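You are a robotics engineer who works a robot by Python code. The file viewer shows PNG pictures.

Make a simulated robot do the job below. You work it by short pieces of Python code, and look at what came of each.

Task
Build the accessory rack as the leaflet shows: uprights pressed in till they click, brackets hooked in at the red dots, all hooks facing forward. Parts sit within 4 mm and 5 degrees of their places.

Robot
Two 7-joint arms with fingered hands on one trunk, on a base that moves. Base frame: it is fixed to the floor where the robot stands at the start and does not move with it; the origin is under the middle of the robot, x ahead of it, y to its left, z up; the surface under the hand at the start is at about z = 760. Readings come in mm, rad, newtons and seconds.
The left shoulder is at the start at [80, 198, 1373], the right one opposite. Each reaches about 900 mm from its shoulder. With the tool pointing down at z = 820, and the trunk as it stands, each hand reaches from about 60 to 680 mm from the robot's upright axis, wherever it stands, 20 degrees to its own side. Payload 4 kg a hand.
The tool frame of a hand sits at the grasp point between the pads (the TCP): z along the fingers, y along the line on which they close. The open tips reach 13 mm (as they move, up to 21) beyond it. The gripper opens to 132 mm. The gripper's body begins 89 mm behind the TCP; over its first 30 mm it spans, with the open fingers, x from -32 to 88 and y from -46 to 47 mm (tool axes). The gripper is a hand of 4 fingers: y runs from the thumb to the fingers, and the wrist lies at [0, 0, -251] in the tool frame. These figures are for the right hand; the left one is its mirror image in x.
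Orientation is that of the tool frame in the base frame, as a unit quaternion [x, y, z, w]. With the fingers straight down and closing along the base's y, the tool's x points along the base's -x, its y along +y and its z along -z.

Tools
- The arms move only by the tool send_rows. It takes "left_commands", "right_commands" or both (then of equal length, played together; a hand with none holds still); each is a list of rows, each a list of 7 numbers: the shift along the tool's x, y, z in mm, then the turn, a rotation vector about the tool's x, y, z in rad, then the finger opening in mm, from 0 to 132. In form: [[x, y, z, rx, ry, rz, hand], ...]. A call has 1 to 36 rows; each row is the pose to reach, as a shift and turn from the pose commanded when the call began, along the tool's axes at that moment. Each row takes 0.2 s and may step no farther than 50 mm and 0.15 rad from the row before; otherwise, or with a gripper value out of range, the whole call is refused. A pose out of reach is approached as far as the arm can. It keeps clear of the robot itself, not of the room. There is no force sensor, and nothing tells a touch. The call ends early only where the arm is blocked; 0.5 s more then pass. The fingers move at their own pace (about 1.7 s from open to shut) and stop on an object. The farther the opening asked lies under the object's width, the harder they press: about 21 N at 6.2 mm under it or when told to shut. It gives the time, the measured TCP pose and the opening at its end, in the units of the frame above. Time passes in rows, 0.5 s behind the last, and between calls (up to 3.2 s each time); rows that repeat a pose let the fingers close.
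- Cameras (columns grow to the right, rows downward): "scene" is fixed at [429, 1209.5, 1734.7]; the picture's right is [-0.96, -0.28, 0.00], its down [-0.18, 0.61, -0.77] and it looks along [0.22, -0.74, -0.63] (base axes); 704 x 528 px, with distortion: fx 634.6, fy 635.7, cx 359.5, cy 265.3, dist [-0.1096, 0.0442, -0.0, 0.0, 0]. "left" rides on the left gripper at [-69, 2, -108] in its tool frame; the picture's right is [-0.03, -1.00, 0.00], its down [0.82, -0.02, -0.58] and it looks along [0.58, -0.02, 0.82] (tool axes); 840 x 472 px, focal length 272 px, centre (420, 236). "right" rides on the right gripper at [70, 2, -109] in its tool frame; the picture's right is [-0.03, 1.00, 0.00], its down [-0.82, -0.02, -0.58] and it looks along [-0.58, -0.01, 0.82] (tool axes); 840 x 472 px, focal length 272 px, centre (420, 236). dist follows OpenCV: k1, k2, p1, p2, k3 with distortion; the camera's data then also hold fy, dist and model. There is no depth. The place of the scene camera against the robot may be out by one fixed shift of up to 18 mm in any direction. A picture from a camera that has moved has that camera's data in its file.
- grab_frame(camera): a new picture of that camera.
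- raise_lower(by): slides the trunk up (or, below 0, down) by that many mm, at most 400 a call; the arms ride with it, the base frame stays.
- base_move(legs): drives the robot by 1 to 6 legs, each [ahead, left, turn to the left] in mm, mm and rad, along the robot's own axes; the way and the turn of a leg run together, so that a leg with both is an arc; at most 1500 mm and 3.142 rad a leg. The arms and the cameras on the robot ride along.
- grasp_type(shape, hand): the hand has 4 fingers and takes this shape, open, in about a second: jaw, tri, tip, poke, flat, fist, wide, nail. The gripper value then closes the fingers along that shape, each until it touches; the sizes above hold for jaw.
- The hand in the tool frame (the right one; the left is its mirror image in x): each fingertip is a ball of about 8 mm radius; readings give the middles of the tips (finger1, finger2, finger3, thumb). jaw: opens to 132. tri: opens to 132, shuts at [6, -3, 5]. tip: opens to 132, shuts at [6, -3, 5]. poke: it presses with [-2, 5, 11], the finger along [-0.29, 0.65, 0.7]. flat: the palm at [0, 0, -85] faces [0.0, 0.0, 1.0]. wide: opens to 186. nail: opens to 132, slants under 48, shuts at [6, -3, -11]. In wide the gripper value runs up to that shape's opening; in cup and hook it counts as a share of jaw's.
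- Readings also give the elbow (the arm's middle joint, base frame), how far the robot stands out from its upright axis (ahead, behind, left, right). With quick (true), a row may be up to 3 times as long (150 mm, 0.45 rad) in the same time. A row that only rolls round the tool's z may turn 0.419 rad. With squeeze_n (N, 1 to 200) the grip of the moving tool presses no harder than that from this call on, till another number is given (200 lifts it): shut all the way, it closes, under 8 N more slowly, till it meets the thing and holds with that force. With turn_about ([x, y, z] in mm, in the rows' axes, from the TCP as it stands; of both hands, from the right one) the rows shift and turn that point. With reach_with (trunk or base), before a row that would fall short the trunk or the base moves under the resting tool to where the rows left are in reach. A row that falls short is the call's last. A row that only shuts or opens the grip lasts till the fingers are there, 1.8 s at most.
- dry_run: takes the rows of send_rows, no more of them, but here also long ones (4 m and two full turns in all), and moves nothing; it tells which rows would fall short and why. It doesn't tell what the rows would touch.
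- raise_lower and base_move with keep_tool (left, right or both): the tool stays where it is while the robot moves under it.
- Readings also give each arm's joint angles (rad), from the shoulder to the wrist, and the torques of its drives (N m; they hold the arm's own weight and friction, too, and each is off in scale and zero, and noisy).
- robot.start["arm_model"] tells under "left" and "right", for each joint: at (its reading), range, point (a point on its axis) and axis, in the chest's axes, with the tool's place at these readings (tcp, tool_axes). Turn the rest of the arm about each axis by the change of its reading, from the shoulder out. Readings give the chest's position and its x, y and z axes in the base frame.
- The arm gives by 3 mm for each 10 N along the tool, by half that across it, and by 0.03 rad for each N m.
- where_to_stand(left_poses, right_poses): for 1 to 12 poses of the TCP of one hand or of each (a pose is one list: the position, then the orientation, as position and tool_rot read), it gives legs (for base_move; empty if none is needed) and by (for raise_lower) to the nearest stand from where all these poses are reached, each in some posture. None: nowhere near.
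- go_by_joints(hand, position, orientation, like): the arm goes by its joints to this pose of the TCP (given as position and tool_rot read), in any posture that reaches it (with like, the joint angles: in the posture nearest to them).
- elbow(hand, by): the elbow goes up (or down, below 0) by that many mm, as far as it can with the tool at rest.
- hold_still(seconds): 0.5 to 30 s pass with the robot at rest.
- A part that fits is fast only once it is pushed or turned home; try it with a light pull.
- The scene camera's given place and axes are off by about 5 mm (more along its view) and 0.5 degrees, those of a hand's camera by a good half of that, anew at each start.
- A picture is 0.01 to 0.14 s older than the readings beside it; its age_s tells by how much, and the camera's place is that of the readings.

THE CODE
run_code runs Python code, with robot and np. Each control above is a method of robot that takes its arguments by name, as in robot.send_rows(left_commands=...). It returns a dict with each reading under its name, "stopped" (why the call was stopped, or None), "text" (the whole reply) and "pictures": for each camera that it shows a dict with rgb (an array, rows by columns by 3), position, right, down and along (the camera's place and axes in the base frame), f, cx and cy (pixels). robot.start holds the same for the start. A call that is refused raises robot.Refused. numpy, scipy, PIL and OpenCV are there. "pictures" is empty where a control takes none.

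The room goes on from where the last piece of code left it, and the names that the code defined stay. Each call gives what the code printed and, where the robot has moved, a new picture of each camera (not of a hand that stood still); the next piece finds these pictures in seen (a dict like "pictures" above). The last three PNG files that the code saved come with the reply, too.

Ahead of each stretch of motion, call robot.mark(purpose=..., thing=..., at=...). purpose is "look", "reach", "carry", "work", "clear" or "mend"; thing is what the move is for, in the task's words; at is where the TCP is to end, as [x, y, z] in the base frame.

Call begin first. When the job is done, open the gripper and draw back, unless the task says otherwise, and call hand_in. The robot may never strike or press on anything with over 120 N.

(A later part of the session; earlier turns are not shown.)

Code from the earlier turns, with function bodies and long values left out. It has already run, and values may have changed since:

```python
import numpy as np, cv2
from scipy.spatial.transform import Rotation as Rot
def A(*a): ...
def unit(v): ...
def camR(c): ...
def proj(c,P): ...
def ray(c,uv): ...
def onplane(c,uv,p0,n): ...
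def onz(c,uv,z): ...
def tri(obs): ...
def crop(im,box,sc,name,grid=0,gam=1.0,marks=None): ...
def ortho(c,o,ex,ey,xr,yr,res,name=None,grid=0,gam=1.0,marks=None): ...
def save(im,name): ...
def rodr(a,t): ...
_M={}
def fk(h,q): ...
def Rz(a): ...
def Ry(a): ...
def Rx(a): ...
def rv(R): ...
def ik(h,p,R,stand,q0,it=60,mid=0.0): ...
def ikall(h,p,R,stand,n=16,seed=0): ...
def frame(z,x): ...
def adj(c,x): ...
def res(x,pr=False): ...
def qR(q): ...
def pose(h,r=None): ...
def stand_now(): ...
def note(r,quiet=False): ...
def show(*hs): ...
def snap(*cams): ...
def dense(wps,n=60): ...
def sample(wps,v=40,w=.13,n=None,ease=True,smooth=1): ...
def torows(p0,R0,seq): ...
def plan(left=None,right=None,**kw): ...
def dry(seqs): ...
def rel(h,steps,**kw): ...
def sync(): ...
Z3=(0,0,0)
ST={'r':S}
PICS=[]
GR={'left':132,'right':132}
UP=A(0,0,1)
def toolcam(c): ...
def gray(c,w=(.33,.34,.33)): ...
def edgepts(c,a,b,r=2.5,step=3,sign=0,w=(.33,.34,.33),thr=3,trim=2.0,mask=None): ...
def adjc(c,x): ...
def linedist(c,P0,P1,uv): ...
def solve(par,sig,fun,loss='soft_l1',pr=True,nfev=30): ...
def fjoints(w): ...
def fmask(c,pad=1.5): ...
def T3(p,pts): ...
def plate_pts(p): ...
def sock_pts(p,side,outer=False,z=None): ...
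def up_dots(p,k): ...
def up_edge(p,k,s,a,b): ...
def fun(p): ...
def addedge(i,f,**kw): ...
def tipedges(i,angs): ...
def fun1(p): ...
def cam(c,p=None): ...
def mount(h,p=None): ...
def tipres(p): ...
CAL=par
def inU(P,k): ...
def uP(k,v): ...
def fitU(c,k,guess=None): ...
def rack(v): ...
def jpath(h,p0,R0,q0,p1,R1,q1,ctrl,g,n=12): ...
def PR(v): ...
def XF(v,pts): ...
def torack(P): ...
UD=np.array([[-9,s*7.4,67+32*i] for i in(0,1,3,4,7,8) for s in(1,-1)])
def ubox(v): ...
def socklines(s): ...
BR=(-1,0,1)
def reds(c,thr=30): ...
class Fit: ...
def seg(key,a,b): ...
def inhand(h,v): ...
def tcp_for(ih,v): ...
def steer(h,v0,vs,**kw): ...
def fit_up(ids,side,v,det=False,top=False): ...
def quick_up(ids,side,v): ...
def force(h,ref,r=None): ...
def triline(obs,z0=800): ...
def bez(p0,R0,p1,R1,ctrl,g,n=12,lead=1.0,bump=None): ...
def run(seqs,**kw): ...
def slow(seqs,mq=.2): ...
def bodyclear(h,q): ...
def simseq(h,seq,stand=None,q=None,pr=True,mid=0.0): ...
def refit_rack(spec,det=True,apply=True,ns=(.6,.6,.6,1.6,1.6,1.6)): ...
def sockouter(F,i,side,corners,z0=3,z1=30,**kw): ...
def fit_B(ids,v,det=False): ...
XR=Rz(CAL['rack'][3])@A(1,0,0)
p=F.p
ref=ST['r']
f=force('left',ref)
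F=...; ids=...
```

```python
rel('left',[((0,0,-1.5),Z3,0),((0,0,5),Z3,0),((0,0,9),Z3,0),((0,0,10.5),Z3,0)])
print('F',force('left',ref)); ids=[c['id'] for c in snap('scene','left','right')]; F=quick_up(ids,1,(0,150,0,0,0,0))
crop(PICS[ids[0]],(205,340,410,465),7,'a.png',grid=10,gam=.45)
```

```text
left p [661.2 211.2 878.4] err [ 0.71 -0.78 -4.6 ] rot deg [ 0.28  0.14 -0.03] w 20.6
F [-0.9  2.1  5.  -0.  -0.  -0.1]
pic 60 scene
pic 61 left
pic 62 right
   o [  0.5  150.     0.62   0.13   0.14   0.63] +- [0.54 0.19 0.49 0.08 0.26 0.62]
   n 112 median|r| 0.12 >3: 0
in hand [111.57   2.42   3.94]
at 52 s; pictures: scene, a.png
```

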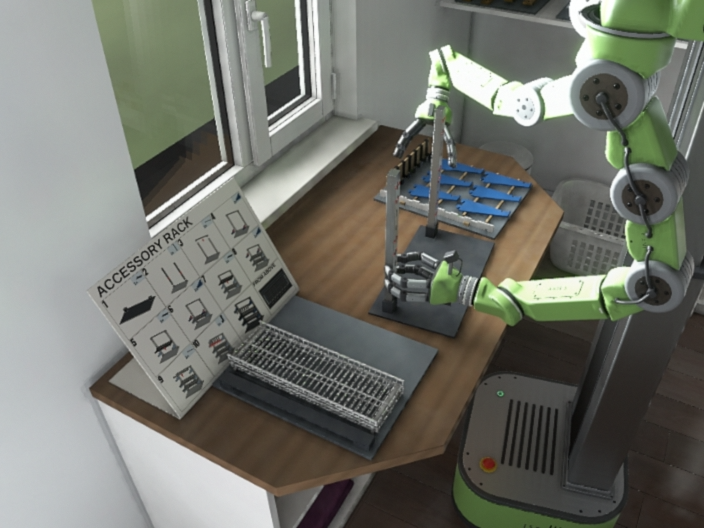

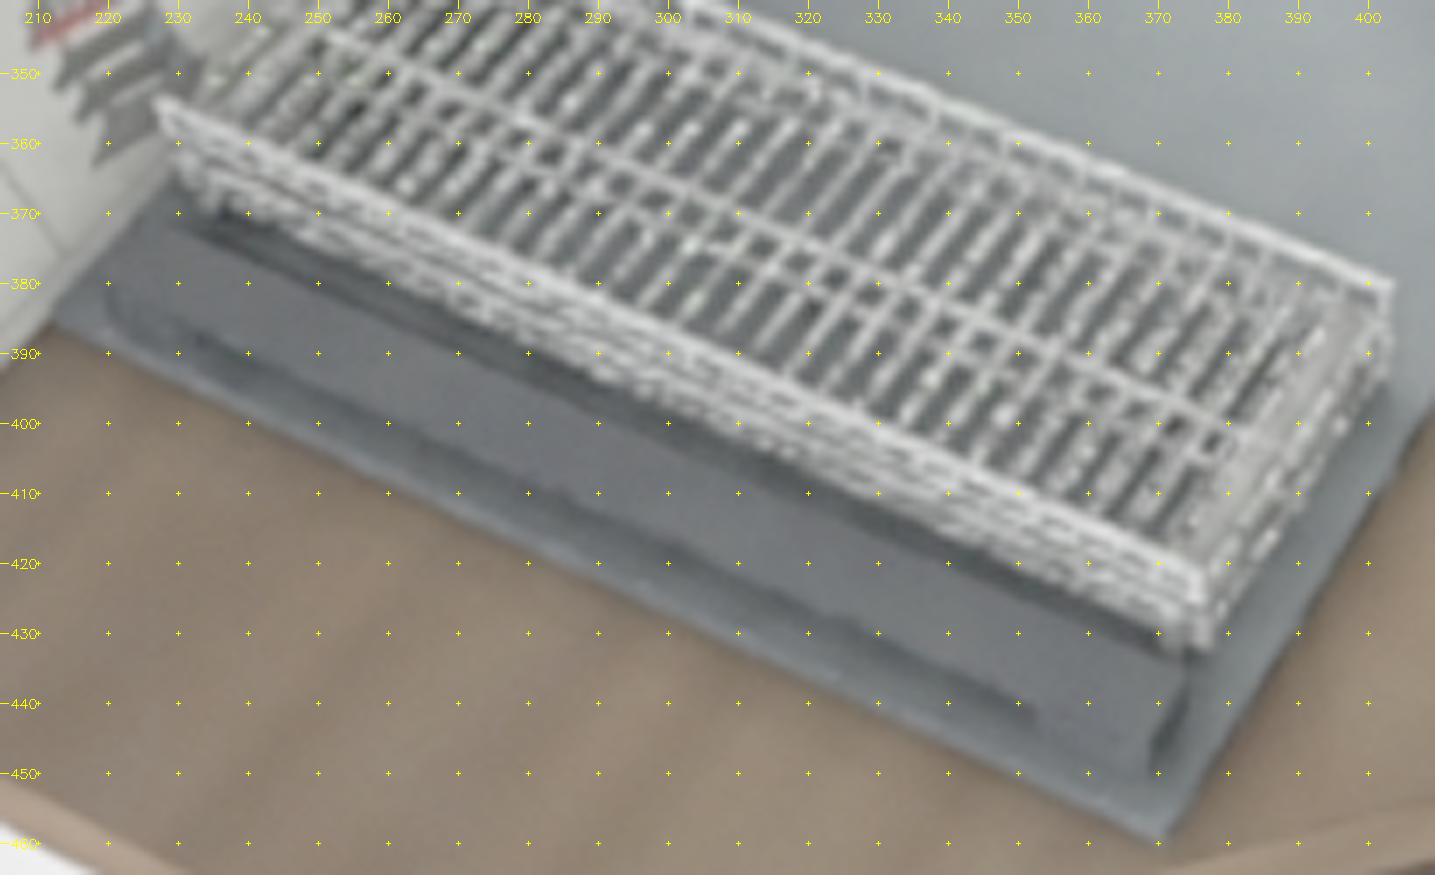

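```python
lib7=r'''
OBS={}
def box(c,half,yaw=0,R=None): return (np.array(c,float),np.array(half,float),Rz(yaw) if R is None else R)
def rbox(lo,hi): lo=A(lo);hi=A(hi); return box(rack((lo+hi)/2),(hi-lo)/2,CAL['rack'][3])
def bdist(b,P):
    q=np.abs((P-b[0])@b[2])-b[1]; return np.linalg.norm(np.maximum(q,0),axis=-1)+np.minimum(q.max(-1),0)
def handspheres(h,g):
    sx=-1 if h=='left' else 1; S=[];N=[]; J=fjoints(max(g,20)); rad=[11,11,9.5,8]
    for x in(-18,18):
        for sy in(-1,1):
            for k in range(3):
                for s in(0,.33,.66)+((1,) if k==2 else ()):
                    S.append([x,sy*(J[k][0]*(1-s)+J[k+1][0]*s),J[k][1]*(1-s)+J[k+1][1]*s,rad[k]*(1-s)+rad[k+1]*s]);N.append('finger')
    for x in(-16,16):
        for y in(-28,0,28): S.append([x,y,-103,20]);N.append('palm')
    S+=[[0,-12,-128,34],[0,12,-128,34],[0,0,-160,34],[0,0,-190,38],[0,0,-220,45],[sx*74,0,-114,21],[sx*48,0,-115,14]];N+=['palm','palm','neck','neck','wrist','camera','camera']
    return np.array(S,float),N
def armspheres(h,q,stand,g,p=None,R=None):
    t,T,pts,ax=fk(h,q); C=Rz(stand[2]); o=A(stand[0],stand[1],stand[3]); pts=pts@C.T+o
    if p is None: p=C@t+o; R=C@T
    S,N=handspheres(h,g); S=np.c_[S[:,:3]@R.T+p,S[:,3]]
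    E=[[*pts[5],52]]+[[*(pts[4]+(pts[5]-pts[4])*s),42] for s in np.linspace(0,.85,6)]+[[*pts[3],68],[*(pts[3]+pts[4])/2,50],[*(pts[2]+pts[3])/2,58],[*pts[2],75]]
    return np.r_[S,np.array(E)],N+['wrist']+['forearm']*6+['elbow','elbow','upper','upper']
def check(seqs,stand=None,q=None,held=None,skip=(),pr=1,lim=35,stands=None):
    """held: {hand: array of spheres in the tool frame}"""
    st=stand or stand_now(); Q={h:np.array((q or {}).get(h,ST['r'][h+'_joint angles']),float) for h in('left','right')}; n=max(len(s) for s in seqs.values()) if seqs else len(stands)
    W={}; info={h:dict(err=0,dq=0,q6=9,lim=9) for h in seqs}
    def put(k,d,i):
        if d<W.get(k,(9e9,))[0]: W[k]=(d,i)
    for i in range(n):
        if stands is not None: st=stands[i]
        SP={}
        for h in Q:
            g=GR[h];p=R=None
            if h in seqs:
                p,R,g=seqs[h][i]; q2,e,_=ik(h,p,R,st,Q[h]); I=info[h]; I['err']=max(I['err'],e); I['dq']=max(I['dq'],np.abs(q2-Q[h]).max() if i else 0); Q[h]=q2
                I['q6']=min(I['q6'],abs(q2[5])); I['lim']=min(I['lim'],np.min(_M[h]['rng'][4:,1]-np.abs(q2[4:])))
                put((h,'column'),bodyclear(h,q2),i)
                if pr==2: print(i,h,p,'q',q2,round(e,1),round(bodyclear(h,q2)))
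            S,N=armspheres(h,Q[h],st,g,p,R)
            if held and h in held:
                if p is None: t,T,_,_=fk(h,Q[h]); C=Rz(st[2]); p=C@t+A(st[0],st[1],st[3]); R=C@T
                S=np.r_[S,np.c_[held[h][:,:3]@R.T+p,held[h][:,3]]]; N=N+['held']*len(held[h])
            SP[h]=(S,N)
            if h in seqs or stands is not None:
                for k,b in OBS.items():
                    if k in skip: continue
                    d=bdist(b,S[:,:3])-S[:,3]
                    for nm in set(N):
                        dd=d[[j for j,x in enumerate(N) if x==nm]].min()
                        if dd<lim: put((h,nm,k),dd,i)
        (a,Na),(b,Nb)=SP['left'],SP['right']; D=np.linalg.norm(a[:,None,:3]-b[None,:,:3],axis=2)-a[:,None,3]-b[None,:,3]; j=np.unravel_index(D.argmin(),D.shape); put(('arms',),D.min(),(i,Na[j[0]],Nb[j[1]]))
    if pr:
        for h in seqs: print(h,'rows',n,{k:round(float(v),2) for k,v in info[h].items()},'q',Q[h])
        print('  clear:','; '.join('%s %d@%s'%('/'.join(k),v[0],v[1]) for k,v in sorted(W.items(),key=lambda x:x[1][0])))
    return Q,info,W
def wpath(keys,g,n=8):
    """keys: (wrist point, R); a spline through the wrist points, gives TCP waypoints"""
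    from scipy.interpolate import CubicSpline
    from scipy.spatial.transform import RotationSpline
    P=np.array([k[0] for k in keys],float); RR=Rot.from_matrix([k[1] for k in keys])
    d=np.linalg.norm(np.diff(P,axis=0),axis=1)+200*(RR[1:]*RR[:-1].inv()).magnitude(); s=np.r_[0,np.cumsum(d)]
    cs=CubicSpline(s,P,bc_type='natural'); rs=RotationSpline(s,RR); u=np.linspace(0,s[-1],n*(len(keys)-1)+1)[1:]
    return [(cs(x)+251*rs(x).as_matrix()[:,2],rs(x).as_matrix(),g) for x in u]
def tpath(keys,g,n=8):
    """keys: (TCP, R); a spline through them"""
    from scipy.interpolate import CubicSpline
    from scipy.spatial.transform import RotationSpline
    P=np.array([k[0] for k in keys],float); RR=Rot.from_matrix([k[1] for k in keys])
    d=np.linalg.norm(np.diff(P,axis=0),axis=1)+200*(RR[1:]*RR[:-1].inv()).magnitude(); s=np.r_[0,np.cumsum(d)]
    cs=CubicSpline(s,P,bc_type='natural'); rs=RotationSpline(s,RR); u=np.linspace(0,s[-1],n*(len(keys)-1)+1)[1:]
    return [(cs(x),rs(x).as_matrix(),g) for x in u]
def wr(p,R): return np.array(p)-251*R[:,2]
def dirv(az,el): return Rz(az)@A(np.cos(np.radians(el)),0,np.sin(np.radians(el)))
def slow(seqs,mq=.2):
    n=len(next(iter(seqs.values()))); k=np.ones(n,int); st=stand_now()
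    for h,s in seqs.items():
        q=np.array(ST['r'][h+'_joint angles'])
        for i,(p,R,g) in enumerate(s):
            q2=ik(h,p,R,st,q)[0]
            if i: k[i]=min(4,max(k[i],int(np.ceil(np.abs(q2-q).max()/mq))))
            q=q2
    out={}
    for h,s in seqs.items():
        o=[];p0,R0=pose(h)
        for (p,R,g),m in zip(s,k):
            for f in np.arange(1,m+1)/m: o.append([p0+(p-p0)*f,Rot.from_rotvec(rv(R@R0.T)*f).as_matrix()@R0,g])
            p0,R0=p,R
        out[h]=o
    return out
def dry(seqs):
    k=int(np.ceil(max(len(s) for s in seqs.values())/36))
    r=robot.dry_run(**{h+'_commands':torows(*pose(h),s[::-1][::k][::-1]) for h,s in seqs.items()}); t=[l for l in r['text'].split('\n') if 'fingertips' not in l]; print('DRY',t); return 'every row' in r['text']
'''
open('lib7.py','w').write(lib7); exec(lib7)
TY=-11.6
def setobs():
    OBS['plate']=rbox((-160,-180,-6),(40,180,0)); OBS['upR']=rbox((-9,-162.5,0),(9,-137.5,350)); OBS['upL']=rbox((-9,137.5,0),(9,162.5,350))
    OBS['sockR']=rbox((-12,-166,0),(12,-134,34)); OBS['sockL']=rbox((-12,134,0),(12,166,34))
setobs()
OBS['table']=box(A(720,-20,745),(352,640,15),TY)
OBS['shelves']=box(uP('B',[115,107,5]),(172,57,23),TY)
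ey_=unit([.49,-.1,.87]); ex_=Rz(TY)@A(0,-1,0); OBS['leaflet']=box(A(921,405,762)+150*ey_,(212,152,4),R=np.array([ex_,ey_,np.cross(ex_,ey_)]).T)
OBS['hooks']=box(A(775,-355,805),(22,135,42),TY); OBS['rail']=box(A(640,-172,779),(170,3,13),TY); OBS['tray']=box(A(610,-310,772),(180,140,6),TY)
for z in(785,789,793): print(z,inU(onz(cam(60),[(369,440),(374,433),(220,378)],z),'B'))
print(inU(onz(cam(60),[(368.7,450),(374,441),(220.5,385),(371,459.5)],767),'B'))
```

```text
785 [[-53.41 193.07  -0.16]
 [-54.42 175.5   -0.16]
 [271.68 202.75  -0.16]]
789 [[-54.7  195.58   3.84]
 [-55.7  178.08   3.84]
 [269.02 205.21   3.84]]
793 [[-56.   198.09   7.84]
 [-56.99 180.66   7.84]
 [266.36 207.68   7.84]]
[[-57.03 201.08 -18.16]
 [-56.63 179.48 -18.16]
 [271.61 205.7  -18.16]
 [-69.82 216.8  -18.16]]
at 52 s; pictures: none, as the robot has not moved
```

```python
tB=Rz(TY)@A(1,0,0); nB=Rz(TY)@A(0,1,0); RT=frame(-UP,tB)
hov=uP('B',[110,195,85]); print(hov)
p0,R0=pose('left'); p1=p0-32*XR+[0,0,3]
def planA(az1=45,w2=(535,262,925),az2=62,el2=-12,w3=(665,385,1020)):
    keys=[(wr(p1,R0),R0),(A(420,232,892),frame(dirv(22,-3),-UP)),(A(w2),frame(dirv(az2,el2),A(.4,0,-1))),(A(w3),frame(dirv(65,-45),A(1,-.1,-.5))),(wr(hov,RT),RT)]
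    return [(p1,R0,44)]+wpath(keys,44)
W=planA(); sq=plan(left=W,v=40,w=.12); GR['left']=44; check(sq,pr=2); GR['left']=0
```

```text
[770.14 542.71 870.16]
0 left [638.15 213.87 880.58] q [-0.37 -0.62 -0.01  1.65  0.28  0.71  1.  ] 0.0 60
1 left [639.12 236.07 880.49] q [-0.37 -0.63  0.    1.65  0.43  0.74  0.86] 0.0 61
2 left [643.79 260.82 879.93] q [-0.39 -0.63  0.02  1.65  0.63  0.8   0.67] 0.0 63
3 left [648.72 286.9  879.28] q [-0.38 -0.62  0.04  1.65  0.76  0.85  0.53] 0.0 62
4 left [651.37 313.01 878.99] q [-0.36 -0.61  0.05  1.64  0.87  0.91  0.41] 0.0 60
5 left [652.25 338.94 879.15] q [-0.33 -0.59  0.07  1.64  0.95  0.98  0.31] 0.0 57
6 left [651.95 364.28 879.61] q [-0.29 -0.57  0.08  1.63  1.02  1.04  0.24] 0.0 53
7 left [650.95 388.5  880.03] q [-0.25 -0.55  0.1   1.62  1.07  1.09  0.2 ] 0.0 48
8 left [649.72 411.11 880.05] q [-0.2  -0.52  0.11  1.61  1.12  1.14  0.16] 0.0 43
9 left [648.72 431.7  879.37] q [-0.16 -0.49  0.12  1.6   1.17  1.19  0.15] 0.0 38
10 left [648.34 449.99 877.85] q [-0.11 -0.46  0.13  1.58  1.22  1.22  0.15] 0.0 33
11 left [648.96 465.82 875.49] q [-0.07 -0.42  0.14  1.57  1.27  1.25  0.16] 0.0 27
12 left [650.81 479.18 872.42] q [-0.03 -0.39  0.15  1.56  1.33  1.27  0.18] 0.0 24
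13 left [654.04 490.27 868.89] q [ 0.01 -0.36  0.16  1.55  1.39  1.28  0.22] 0.0 25
14 left [658.69 499.45 865.14] q [ 0.04 -0.33  0.17  1.54  1.45  1.29  0.26] 0.0 28
15 left [664.73 507.15 861.38] q [ 0.07 -0.3   0.17  1.53  1.52  1.28  0.3 ] 0.0 33
16 left [672.07 513.74 857.78] q [ 0.11 -0.27  0.18  1.53  1.59  1.28  0.34] 0.0 39
17 left [680.57 519.51 854.49] q [ 0.14 -0.25  0.19  1.52  1.66  1.26  0.38] 0.0 45
18 left [690.09 524.72 851.6 ] q [ 0.17 -0.22  0.19  1.52  1.74  1.25  0.41] 0.0 52
19 left [700.45 529.57 849.14] q [ 0.2  -0.19  0.2   1.51  1.83  1.25  0.44] 0.0 59
20 left [711.39 534.19 847.08] q [ 0.23 -0.16  0.21  1.5   1.92  1.24  0.46] 0.0 65
21 left [722.52 538.7  845.3 ] q [ 0.27 -0.12  0.22  1.48  2.01  1.25  0.47] 0.0 73
22 left [733.17 543.05 843.59] q [ 0.3  -0.08  0.23  1.46  2.11  1.28  0.46] 0.0 81
23 left [742.43 547.01 841.79] q [ 0.34 -0.03  0.25  1.43  2.2   1.34  0.43] 0.0 90
24 left [749.45 550.09 840.15] q [0.37 0.02 0.26 1.39 2.27 1.42 0.39] 0.0 100
25 left [754.08 551.83 839.32] q [0.41 0.08 0.27 1.34 2.32 1.52 0.34] 0.0 111
26 left [756.95 552.16 840.05] q [0.44 0.15 0.29 1.28 2.36 1.64 0.28] 0.0 122
27 left [758.96 551.17 843.04] q [0.47 0.22 0.3  1.21 2.38 1.76 0.23] 0.0 135
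28 left [761.12 549.07 848.88] q [0.49 0.29 0.3  1.13 2.4  1.88 0.18] 0.0 147
29 left [764.15 546.43 856.94] q [0.52 0.38 0.3  1.03 2.41 1.99 0.14] 0.0 161
30 left [767.91 543.87 865.69] q [0.54 0.45 0.29 0.96 2.42 2.06 0.12] 0.0 172
31 left [770.14 542.71 870.16] q [0.54 0.49 0.29 0.92 2.43 2.09 0.11] 0.0 177
left rows 32 {'err': 0.03, 'dq': 0.2, 'q6': 0.71, 'lim': 0.43} q [0.54 0.49 0.29 0.92 2.43 2.09 0.11]
  clear: left/finger/shelves -5@21; left/finger/upL 0@2; left/column 24@12; arms 228@(19, 'upper', 'upper')
at 52 s; pictures: none, as the robot has not moved
```

```python
hov=uP('B',[110,200,85])
p1=p0-48*XR+[0,0,6]
keys=[(wr(p1,R0),R0),(A(400,240,905),frame(dirv(22,-5),-UP)),(A(530,265,965),frame(dirv(55,-14),A(.4,0,-1))),(A(665,395,1070),frame(dirv(62,-45),A(1,-.1,-.5))),(wr(hov,RT),RT)]
W=[(p0-25*XR,R0,46),(p1,R0,46)]+wpath(keys,46); sq=plan(left=W,v=40,w=.13); GR['left']=46; Q,I,Wc=check({'left':sq['left'][2:]}); GR['left']=0
print(np.array([s[0] for s in sq['left']])[[0,1,2,3,4,5,12,18,22,25,-1]]); dry(sq)
```

```text
left rows 28 {'err': 0.04, 'dq': 0.14, 'q6': 0.82, 'lim': 0.43} q [0.55 0.5  0.29 0.9  2.44 2.08 0.11]
  clear: left/column 16@10; left/finger/upL 19@0; left/finger/shelves 33@23; arms 226@(16, 'upper', 'upper')
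[[638.09 213.88 878.4 ]
 [623.88 230.98 882.49]
 [623.58 256.36 883.33]
 [628.38 285.84 882.75]
 [630.87 315.03 882.85]
 [632.53 343.5  884.13]
 [680.42 479.18 906.71]
 [725.82 530.53 905.63]
 [752.06 555.07 886.19]
 [759.81 557.82 867.33]
 [771.15 547.61 870.16]]
DRY ['every row is in reach']
at 52 s; pictures: scene
```

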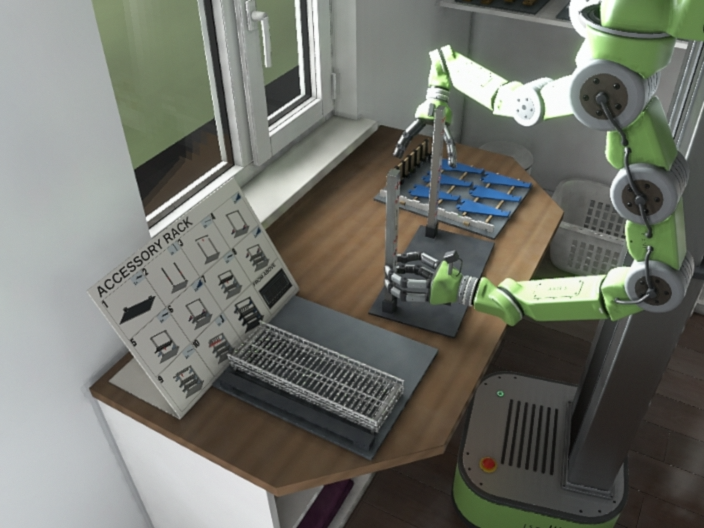

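```python
robot.mark(purpose='clear',thing='second upright',at=(p0-30*XR).round().tolist())
rel('left',[((0,0,-3),Z3,0),((0,0,-3),Z3,46),(-10*XR+[0,0,-2],Z3,46),(-28*XR,Z3,46)])
W=[(p1,R0,46)]+wpath(keys,46); sq=plan(left=W,v=40,w=.13); check(sq)
if dry(sq):
    robot.mark(purpose='reach',thing='top bar',at=uP('B',[110,191,0]).round().tolist())
    run(sq); ids=[c['id'] for c in snap('scene','left','right')]; show('left')
```

```text
left p [632.  215.2 882.7] err [-0.68 -0.01 -0.3 ] rot deg [ 0.18 -0.18 -0.11] w 45.9
left rows 29 {'err': 0.04, 'dq': 0.17, 'q6': 0.79, 'lim': 0.42} q [0.55 0.51 0.29 0.88 2.44 2.07 0.12]
  clear: left/column 16@11; left/finger/upL 20@1; left/finger/shelves 33@24; arms 226@(17, 'upper', 'upper')
DRY ['every row is in reach']
left err [-1.25  1.69 -3.66] rot deg [0.13 0.1  0.24] w 46.0
pic 63 scene
pic 64 left
pic 65 right
left p [769.9 549.3 866.5] x [0.9804, -0.197, -0.0022] z [-0.0018, 0.0022, -1.0] w 46.0 q [0.55 0.48 0.33 0.87 2.44 2.07 0.12] elb [505.6, 384.8, 1123.3]
t 61.3 stand [ 239.4   71.9    0.1 1362.8]
at 61 s; pictures: scene, left
```

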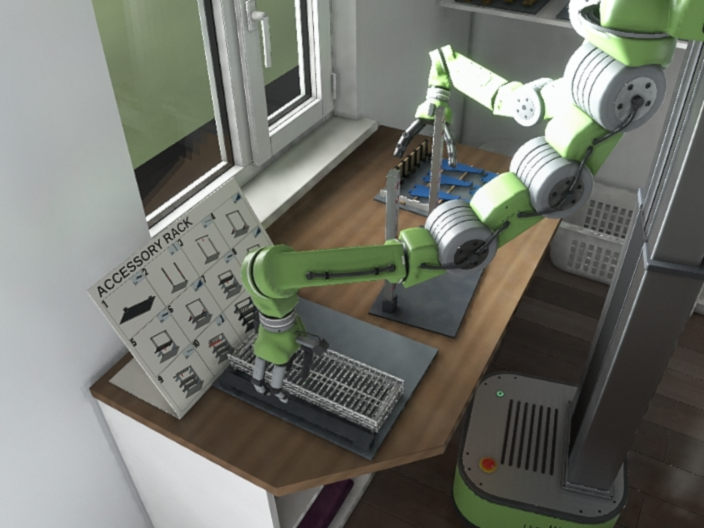

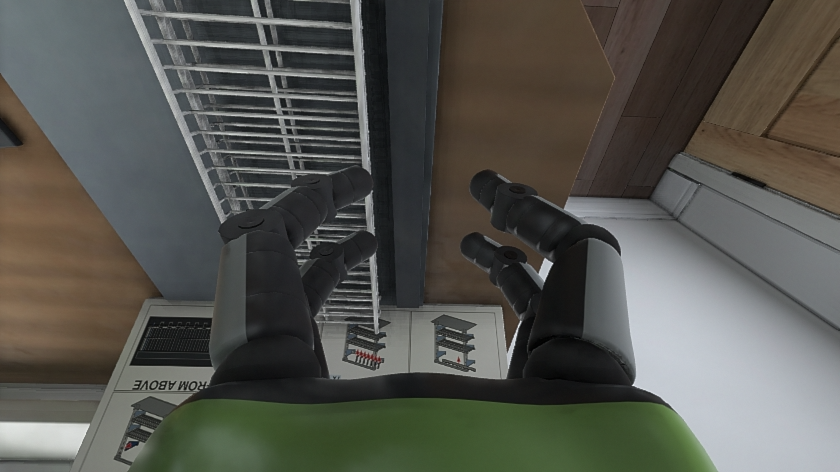

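```python
def stretch(im,lo,hi): return np.clip((im.astype(float)-lo)/(hi-lo)*255,0,255).astype(np.uint8)
c=dict(PICS[64]); c['rgb']=stretch(c['rgb'],10,110)
crop(c,(330,0,470,345),4.2,'a.png',grid=20)
crop(c,(350,270,450,345),12,'b.png',grid=10)
ims=[robot.grab_frame(camera='scene')['pictures']['scene']['rgb'] for i in range(1)]
c=dict(PICS[60]); c['rgb']=stretch(np.mean([PICS[i]['rgb'] for i in(48,51,54,57,60)],0),20,75)
save(np.hstack([crop(c,(335,410,395,465),13,None,grid=10),crop(c,(205,355,265,410),13,None,grid=10)]),'c.png')
```

```text
at 61 s; pictures: a.png, b.png, c.png
```

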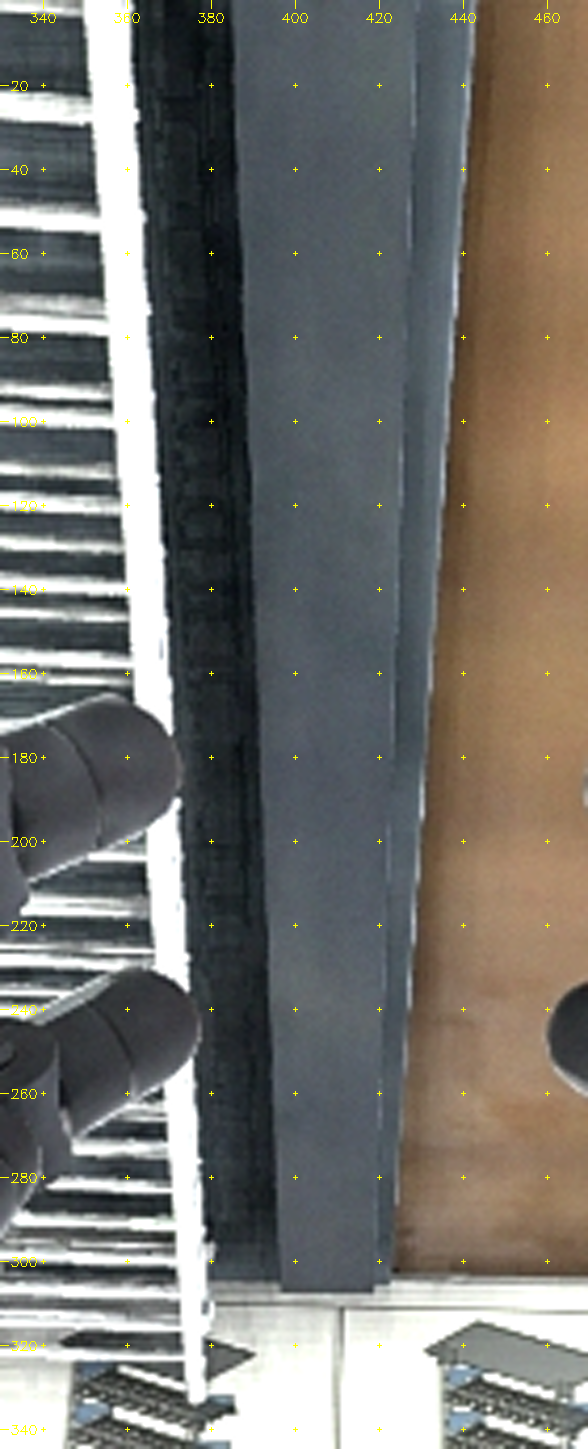

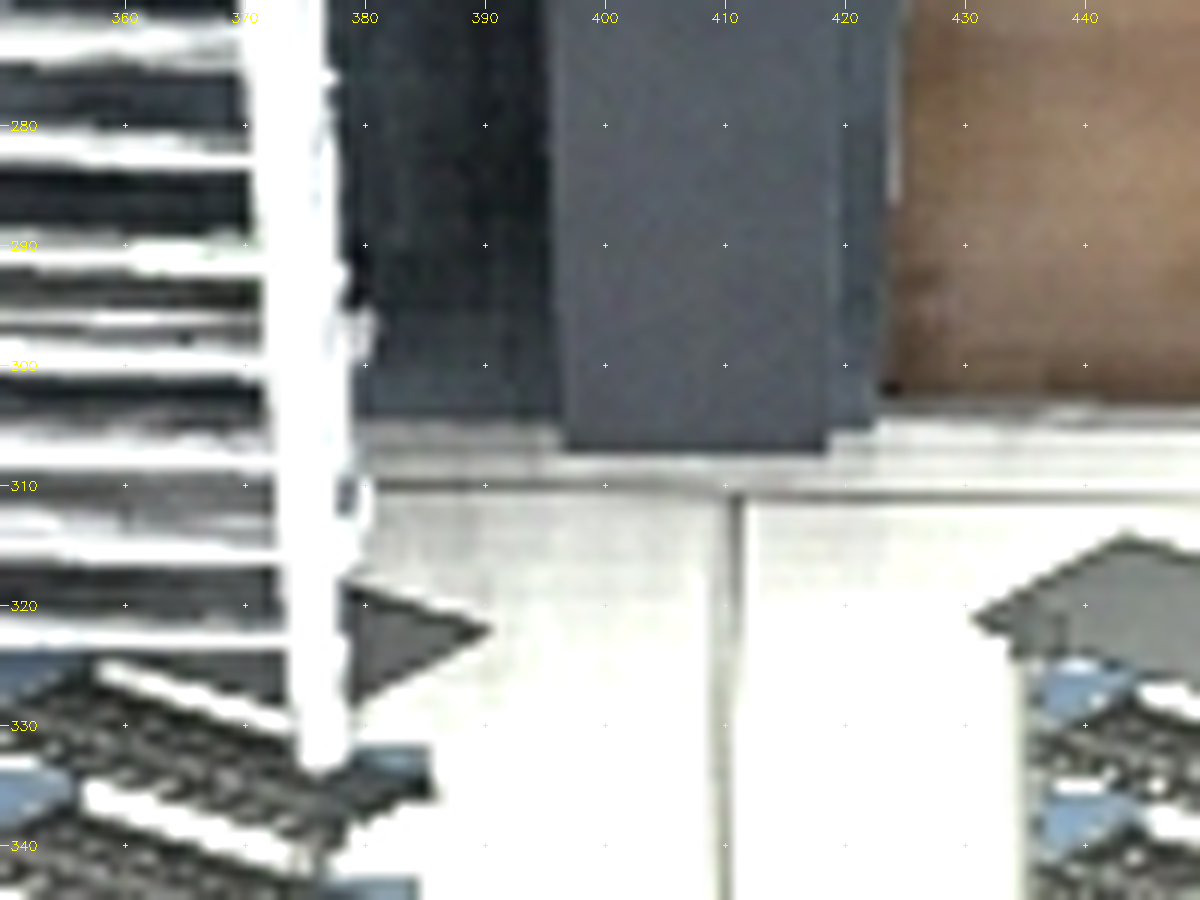

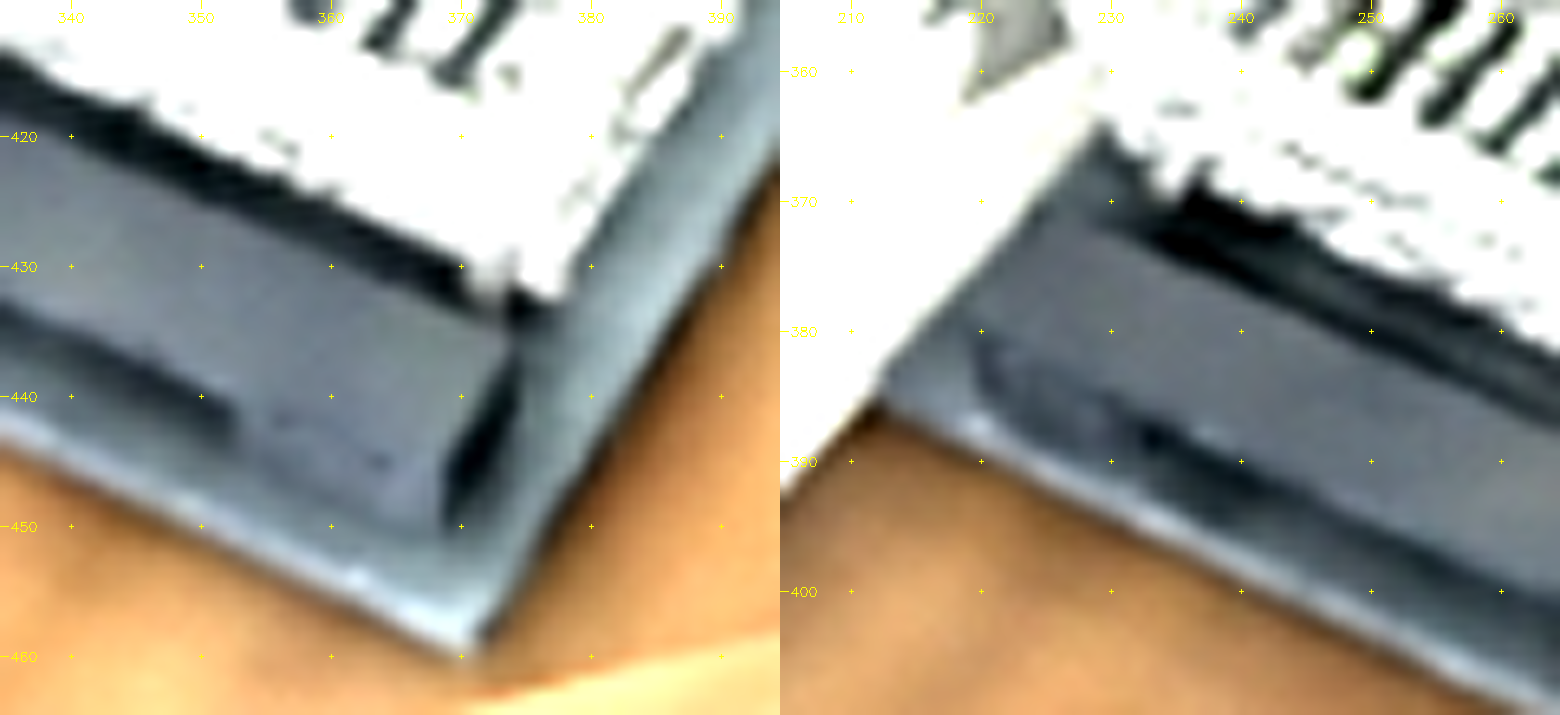

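```python
c=PICS[64]
eR=edgepts(c,(385.2,4),(396.5,300),r=2,thr=1); eL=edgepts(c,(429.3,4),(418.5,300),r=1.5,thr=.7,w=(1,0,0))
PICS[60]['rgb']=np.mean([PICS[i]['rgb'] for i in(48,51,54,57,60)],0).round().astype(np.uint8)
for k in [k for k in PICS[60] if k.startswith('_g')]: del PICS[60][k]
sR=edgepts(PICS[60],(236,375),(368,433),r=1.5,thr=.5,sign=1); sLo=edgepts(PICS[60],(236,387.3),(351,439.8),r=1.5,thr=.3,sign=-1)
o=triline([(64,eR),(60,sR)]); print('right top edge',o[0],np.abs(o[1]).mean())
o2=triline([(64,eL),(60,sLo)]); print('left edge / lower edge',o2[0],np.abs(o2[1]).mean())
zt=CAL['uz']+o[0][2]
print('left top',inU(onz(cam(64),eL[[0,10,-10,-1]],zt),'B'),'far end',inU(onz(cam(64),[(396.5,307),(418.5,307.3)],zt),'B'))
print('near end',inU(onz(cam(60),[(374.3,435.7)],zt),'B'),inU(onz(cam(60),[(368.7,451),(353,445.5),(220.5,385.5)],767),'B'))
print('rim',triline([(64,[(355.5,0),(376.3,332)]),(32,[(56,0),(122,292)]),(60,[(228,355),(376,422)])]))
print('rim end',tri([(cam(64),(376.3,333.5)),(cam(60),(227,354))]))
print('tray edge',inU(onz(cam(64),[(443,0),(423,303)],767),'B'))
crop(PICS[32],(40,200,240,310),7,'a.png',grid=20,gam=.5)
crop(PICS[49],(0,180,260,472),4.5,'b.png',grid=20,gam=.5)
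```

```text
right top edge [176.3 177.2  -6.9] 0.15125
left edge / lower edge [201.7 202.6  -9.4] 0.2721518987341773
left top [[ 18.81 201.48  -6.9 ]
 [ 56.44 201.88  -6.9 ]
 [174.91 202.45  -6.9 ]
 [264.   203.29  -6.9 ]] far end [[279.32 177.4   -6.9 ]
 [279.23 202.23  -6.9 ]]
near end [[-55.42 176.13  -6.9 ]] [[-58.01 202.95 -18.16]
 [-27.54 205.81 -18.16]
 [270.82 206.73 -18.16]]
rim (array([166.3, 160.6,  26.1]), array([ 0.3,  1. , -0.5,  0.2, -1.6, -1.1]))
rim end (array([932.4 , 472.87, 809.  ]), [[0.9, -1.1], [-0.0, -0.7]])
tray edge [[ 14.73 210.45 -18.16]
 [284.84 207.65 -18.16]]
at 61 s; pictures: a.png, b.png
```

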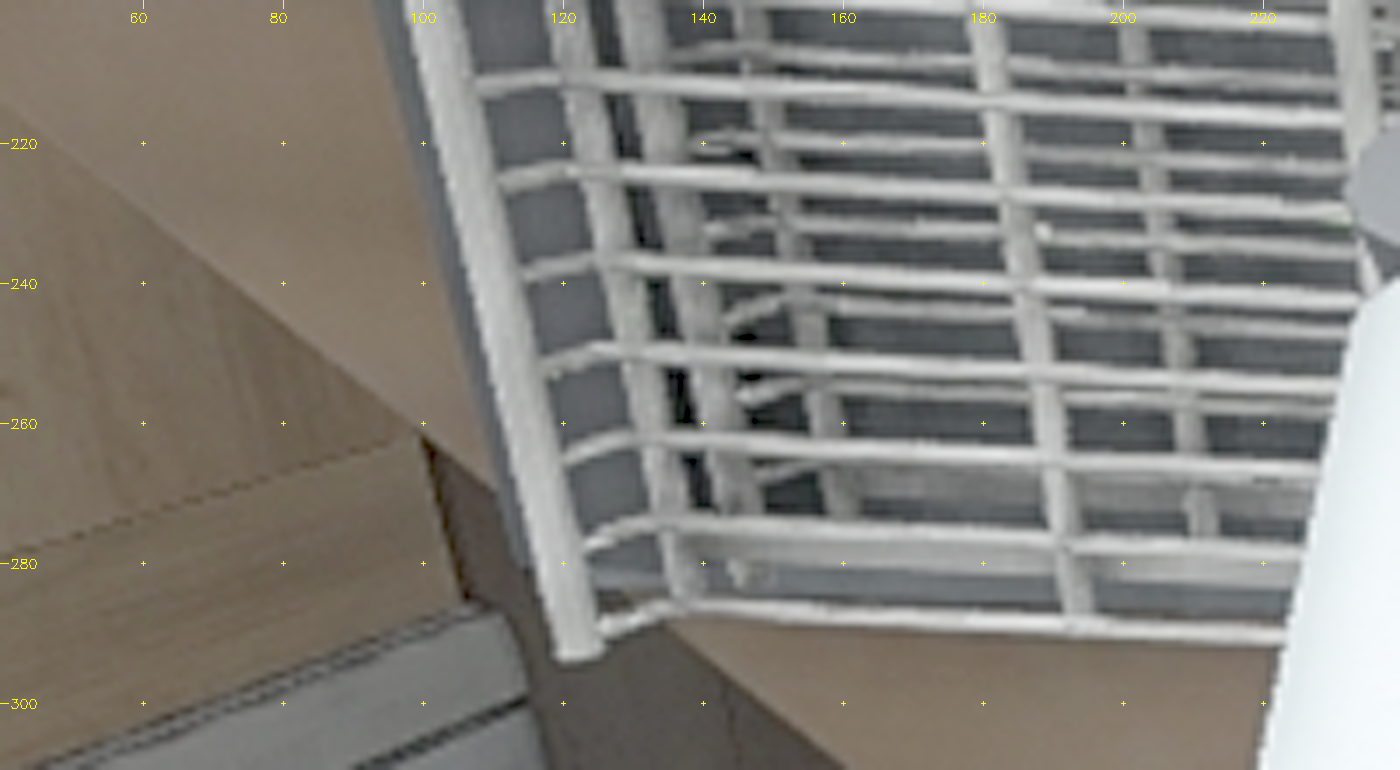

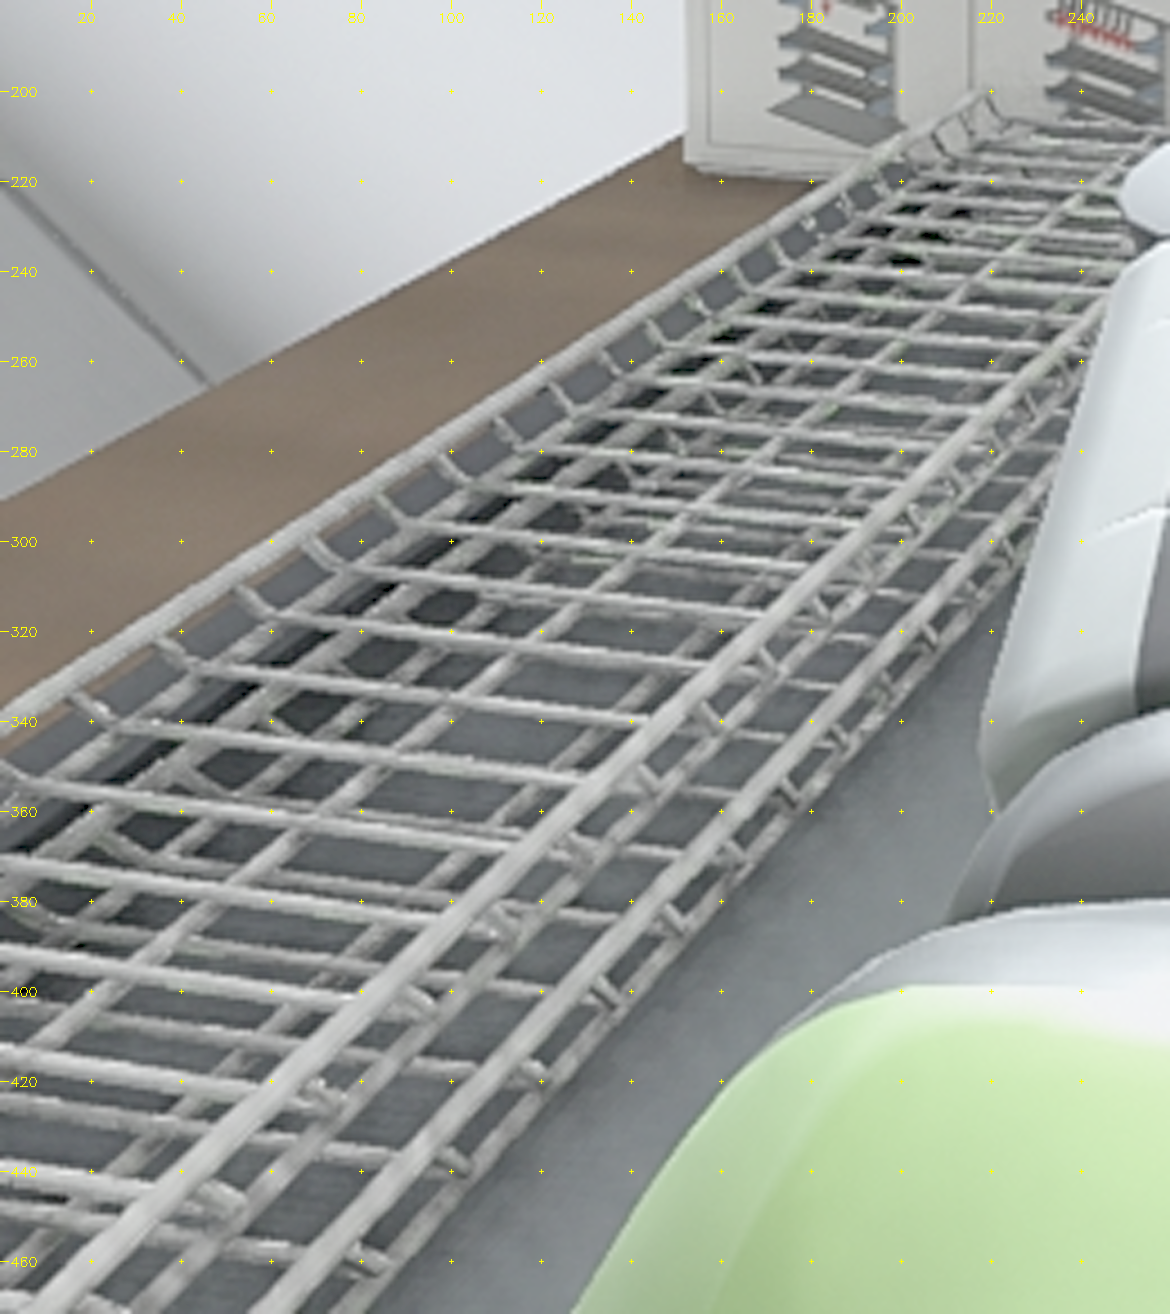

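```python
crop(PICS[38],(90,270,350,375),6,'a.png',grid=20,gam=.45)
crop(PICS[40],(60,280,340,395),5.5,'b.png',grid=20,gam=.45)
crop(PICS[45],(210,270,390,350),8,'c.png',grid=20,gam=.45)
```

```text
at 61 s; pictures: a.png, b.png, c.png
```

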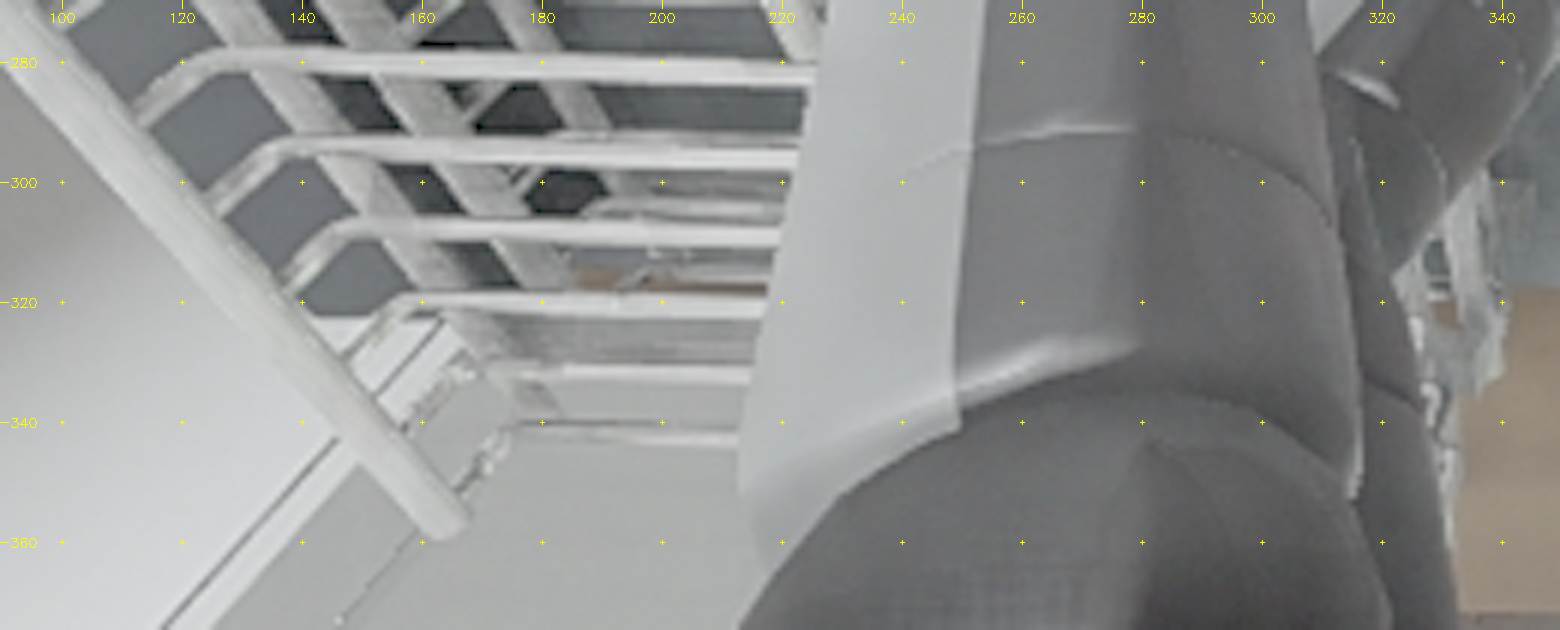

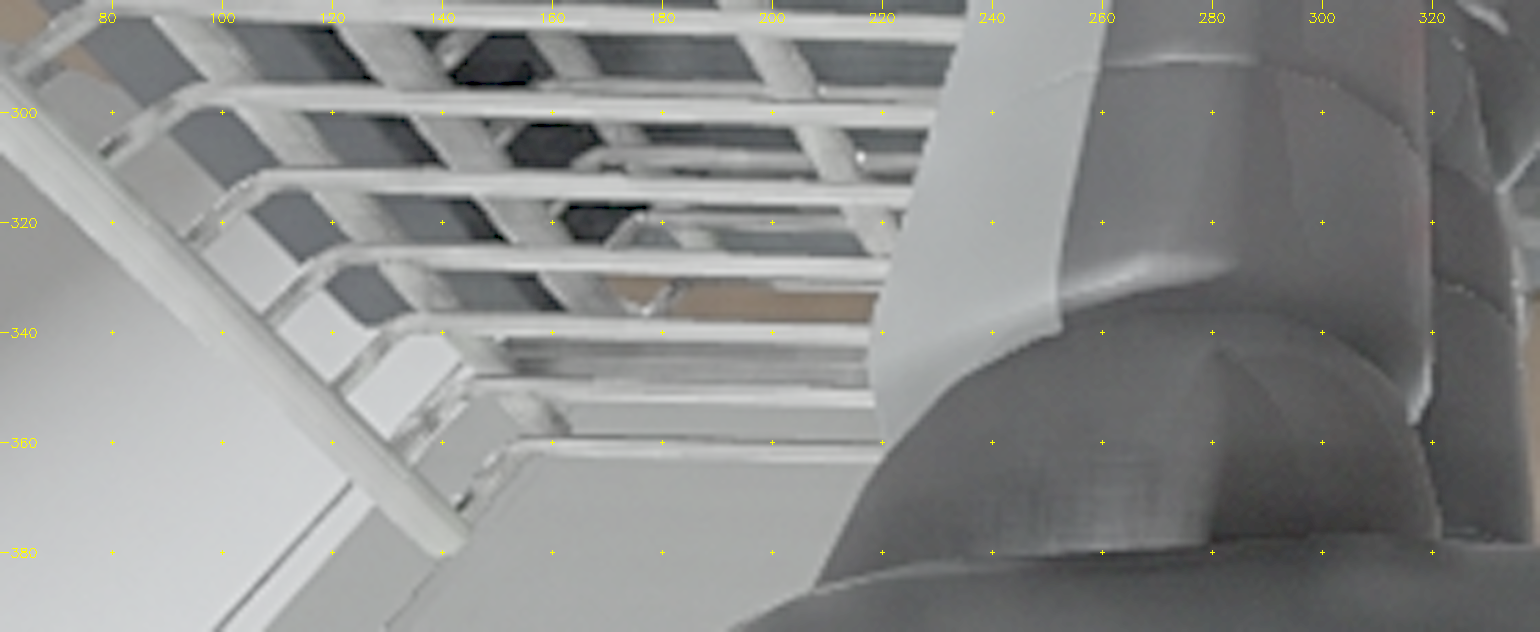

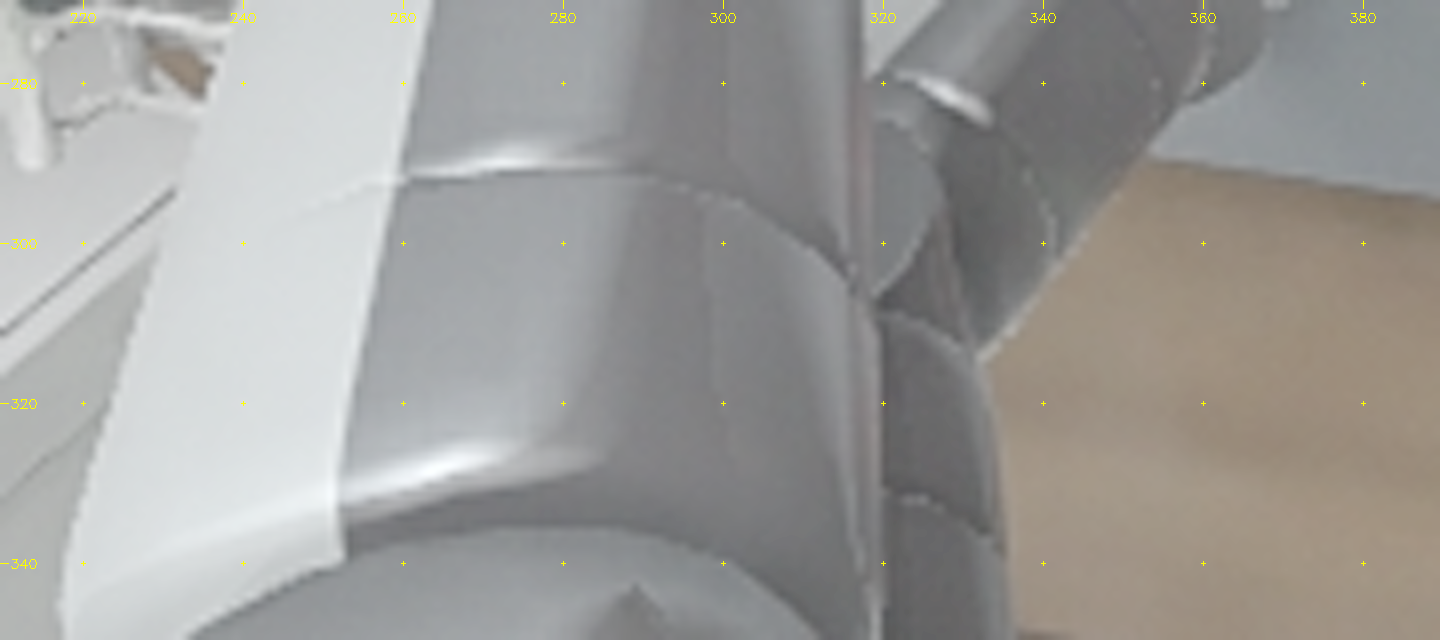

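```python
crop(PICS[10],(610,310,760,400),9,'a.png',grid=10,gam=.5)
crop(PICS[58],(180,160,300,215),12,'b.png',grid=10,gam=.5)
crop(PICS[24],(0,160,130,240),11,'c.png',grid=10,gam=.5)
```

```text
at 61 s; pictures: a.png, b.png, c.png
```

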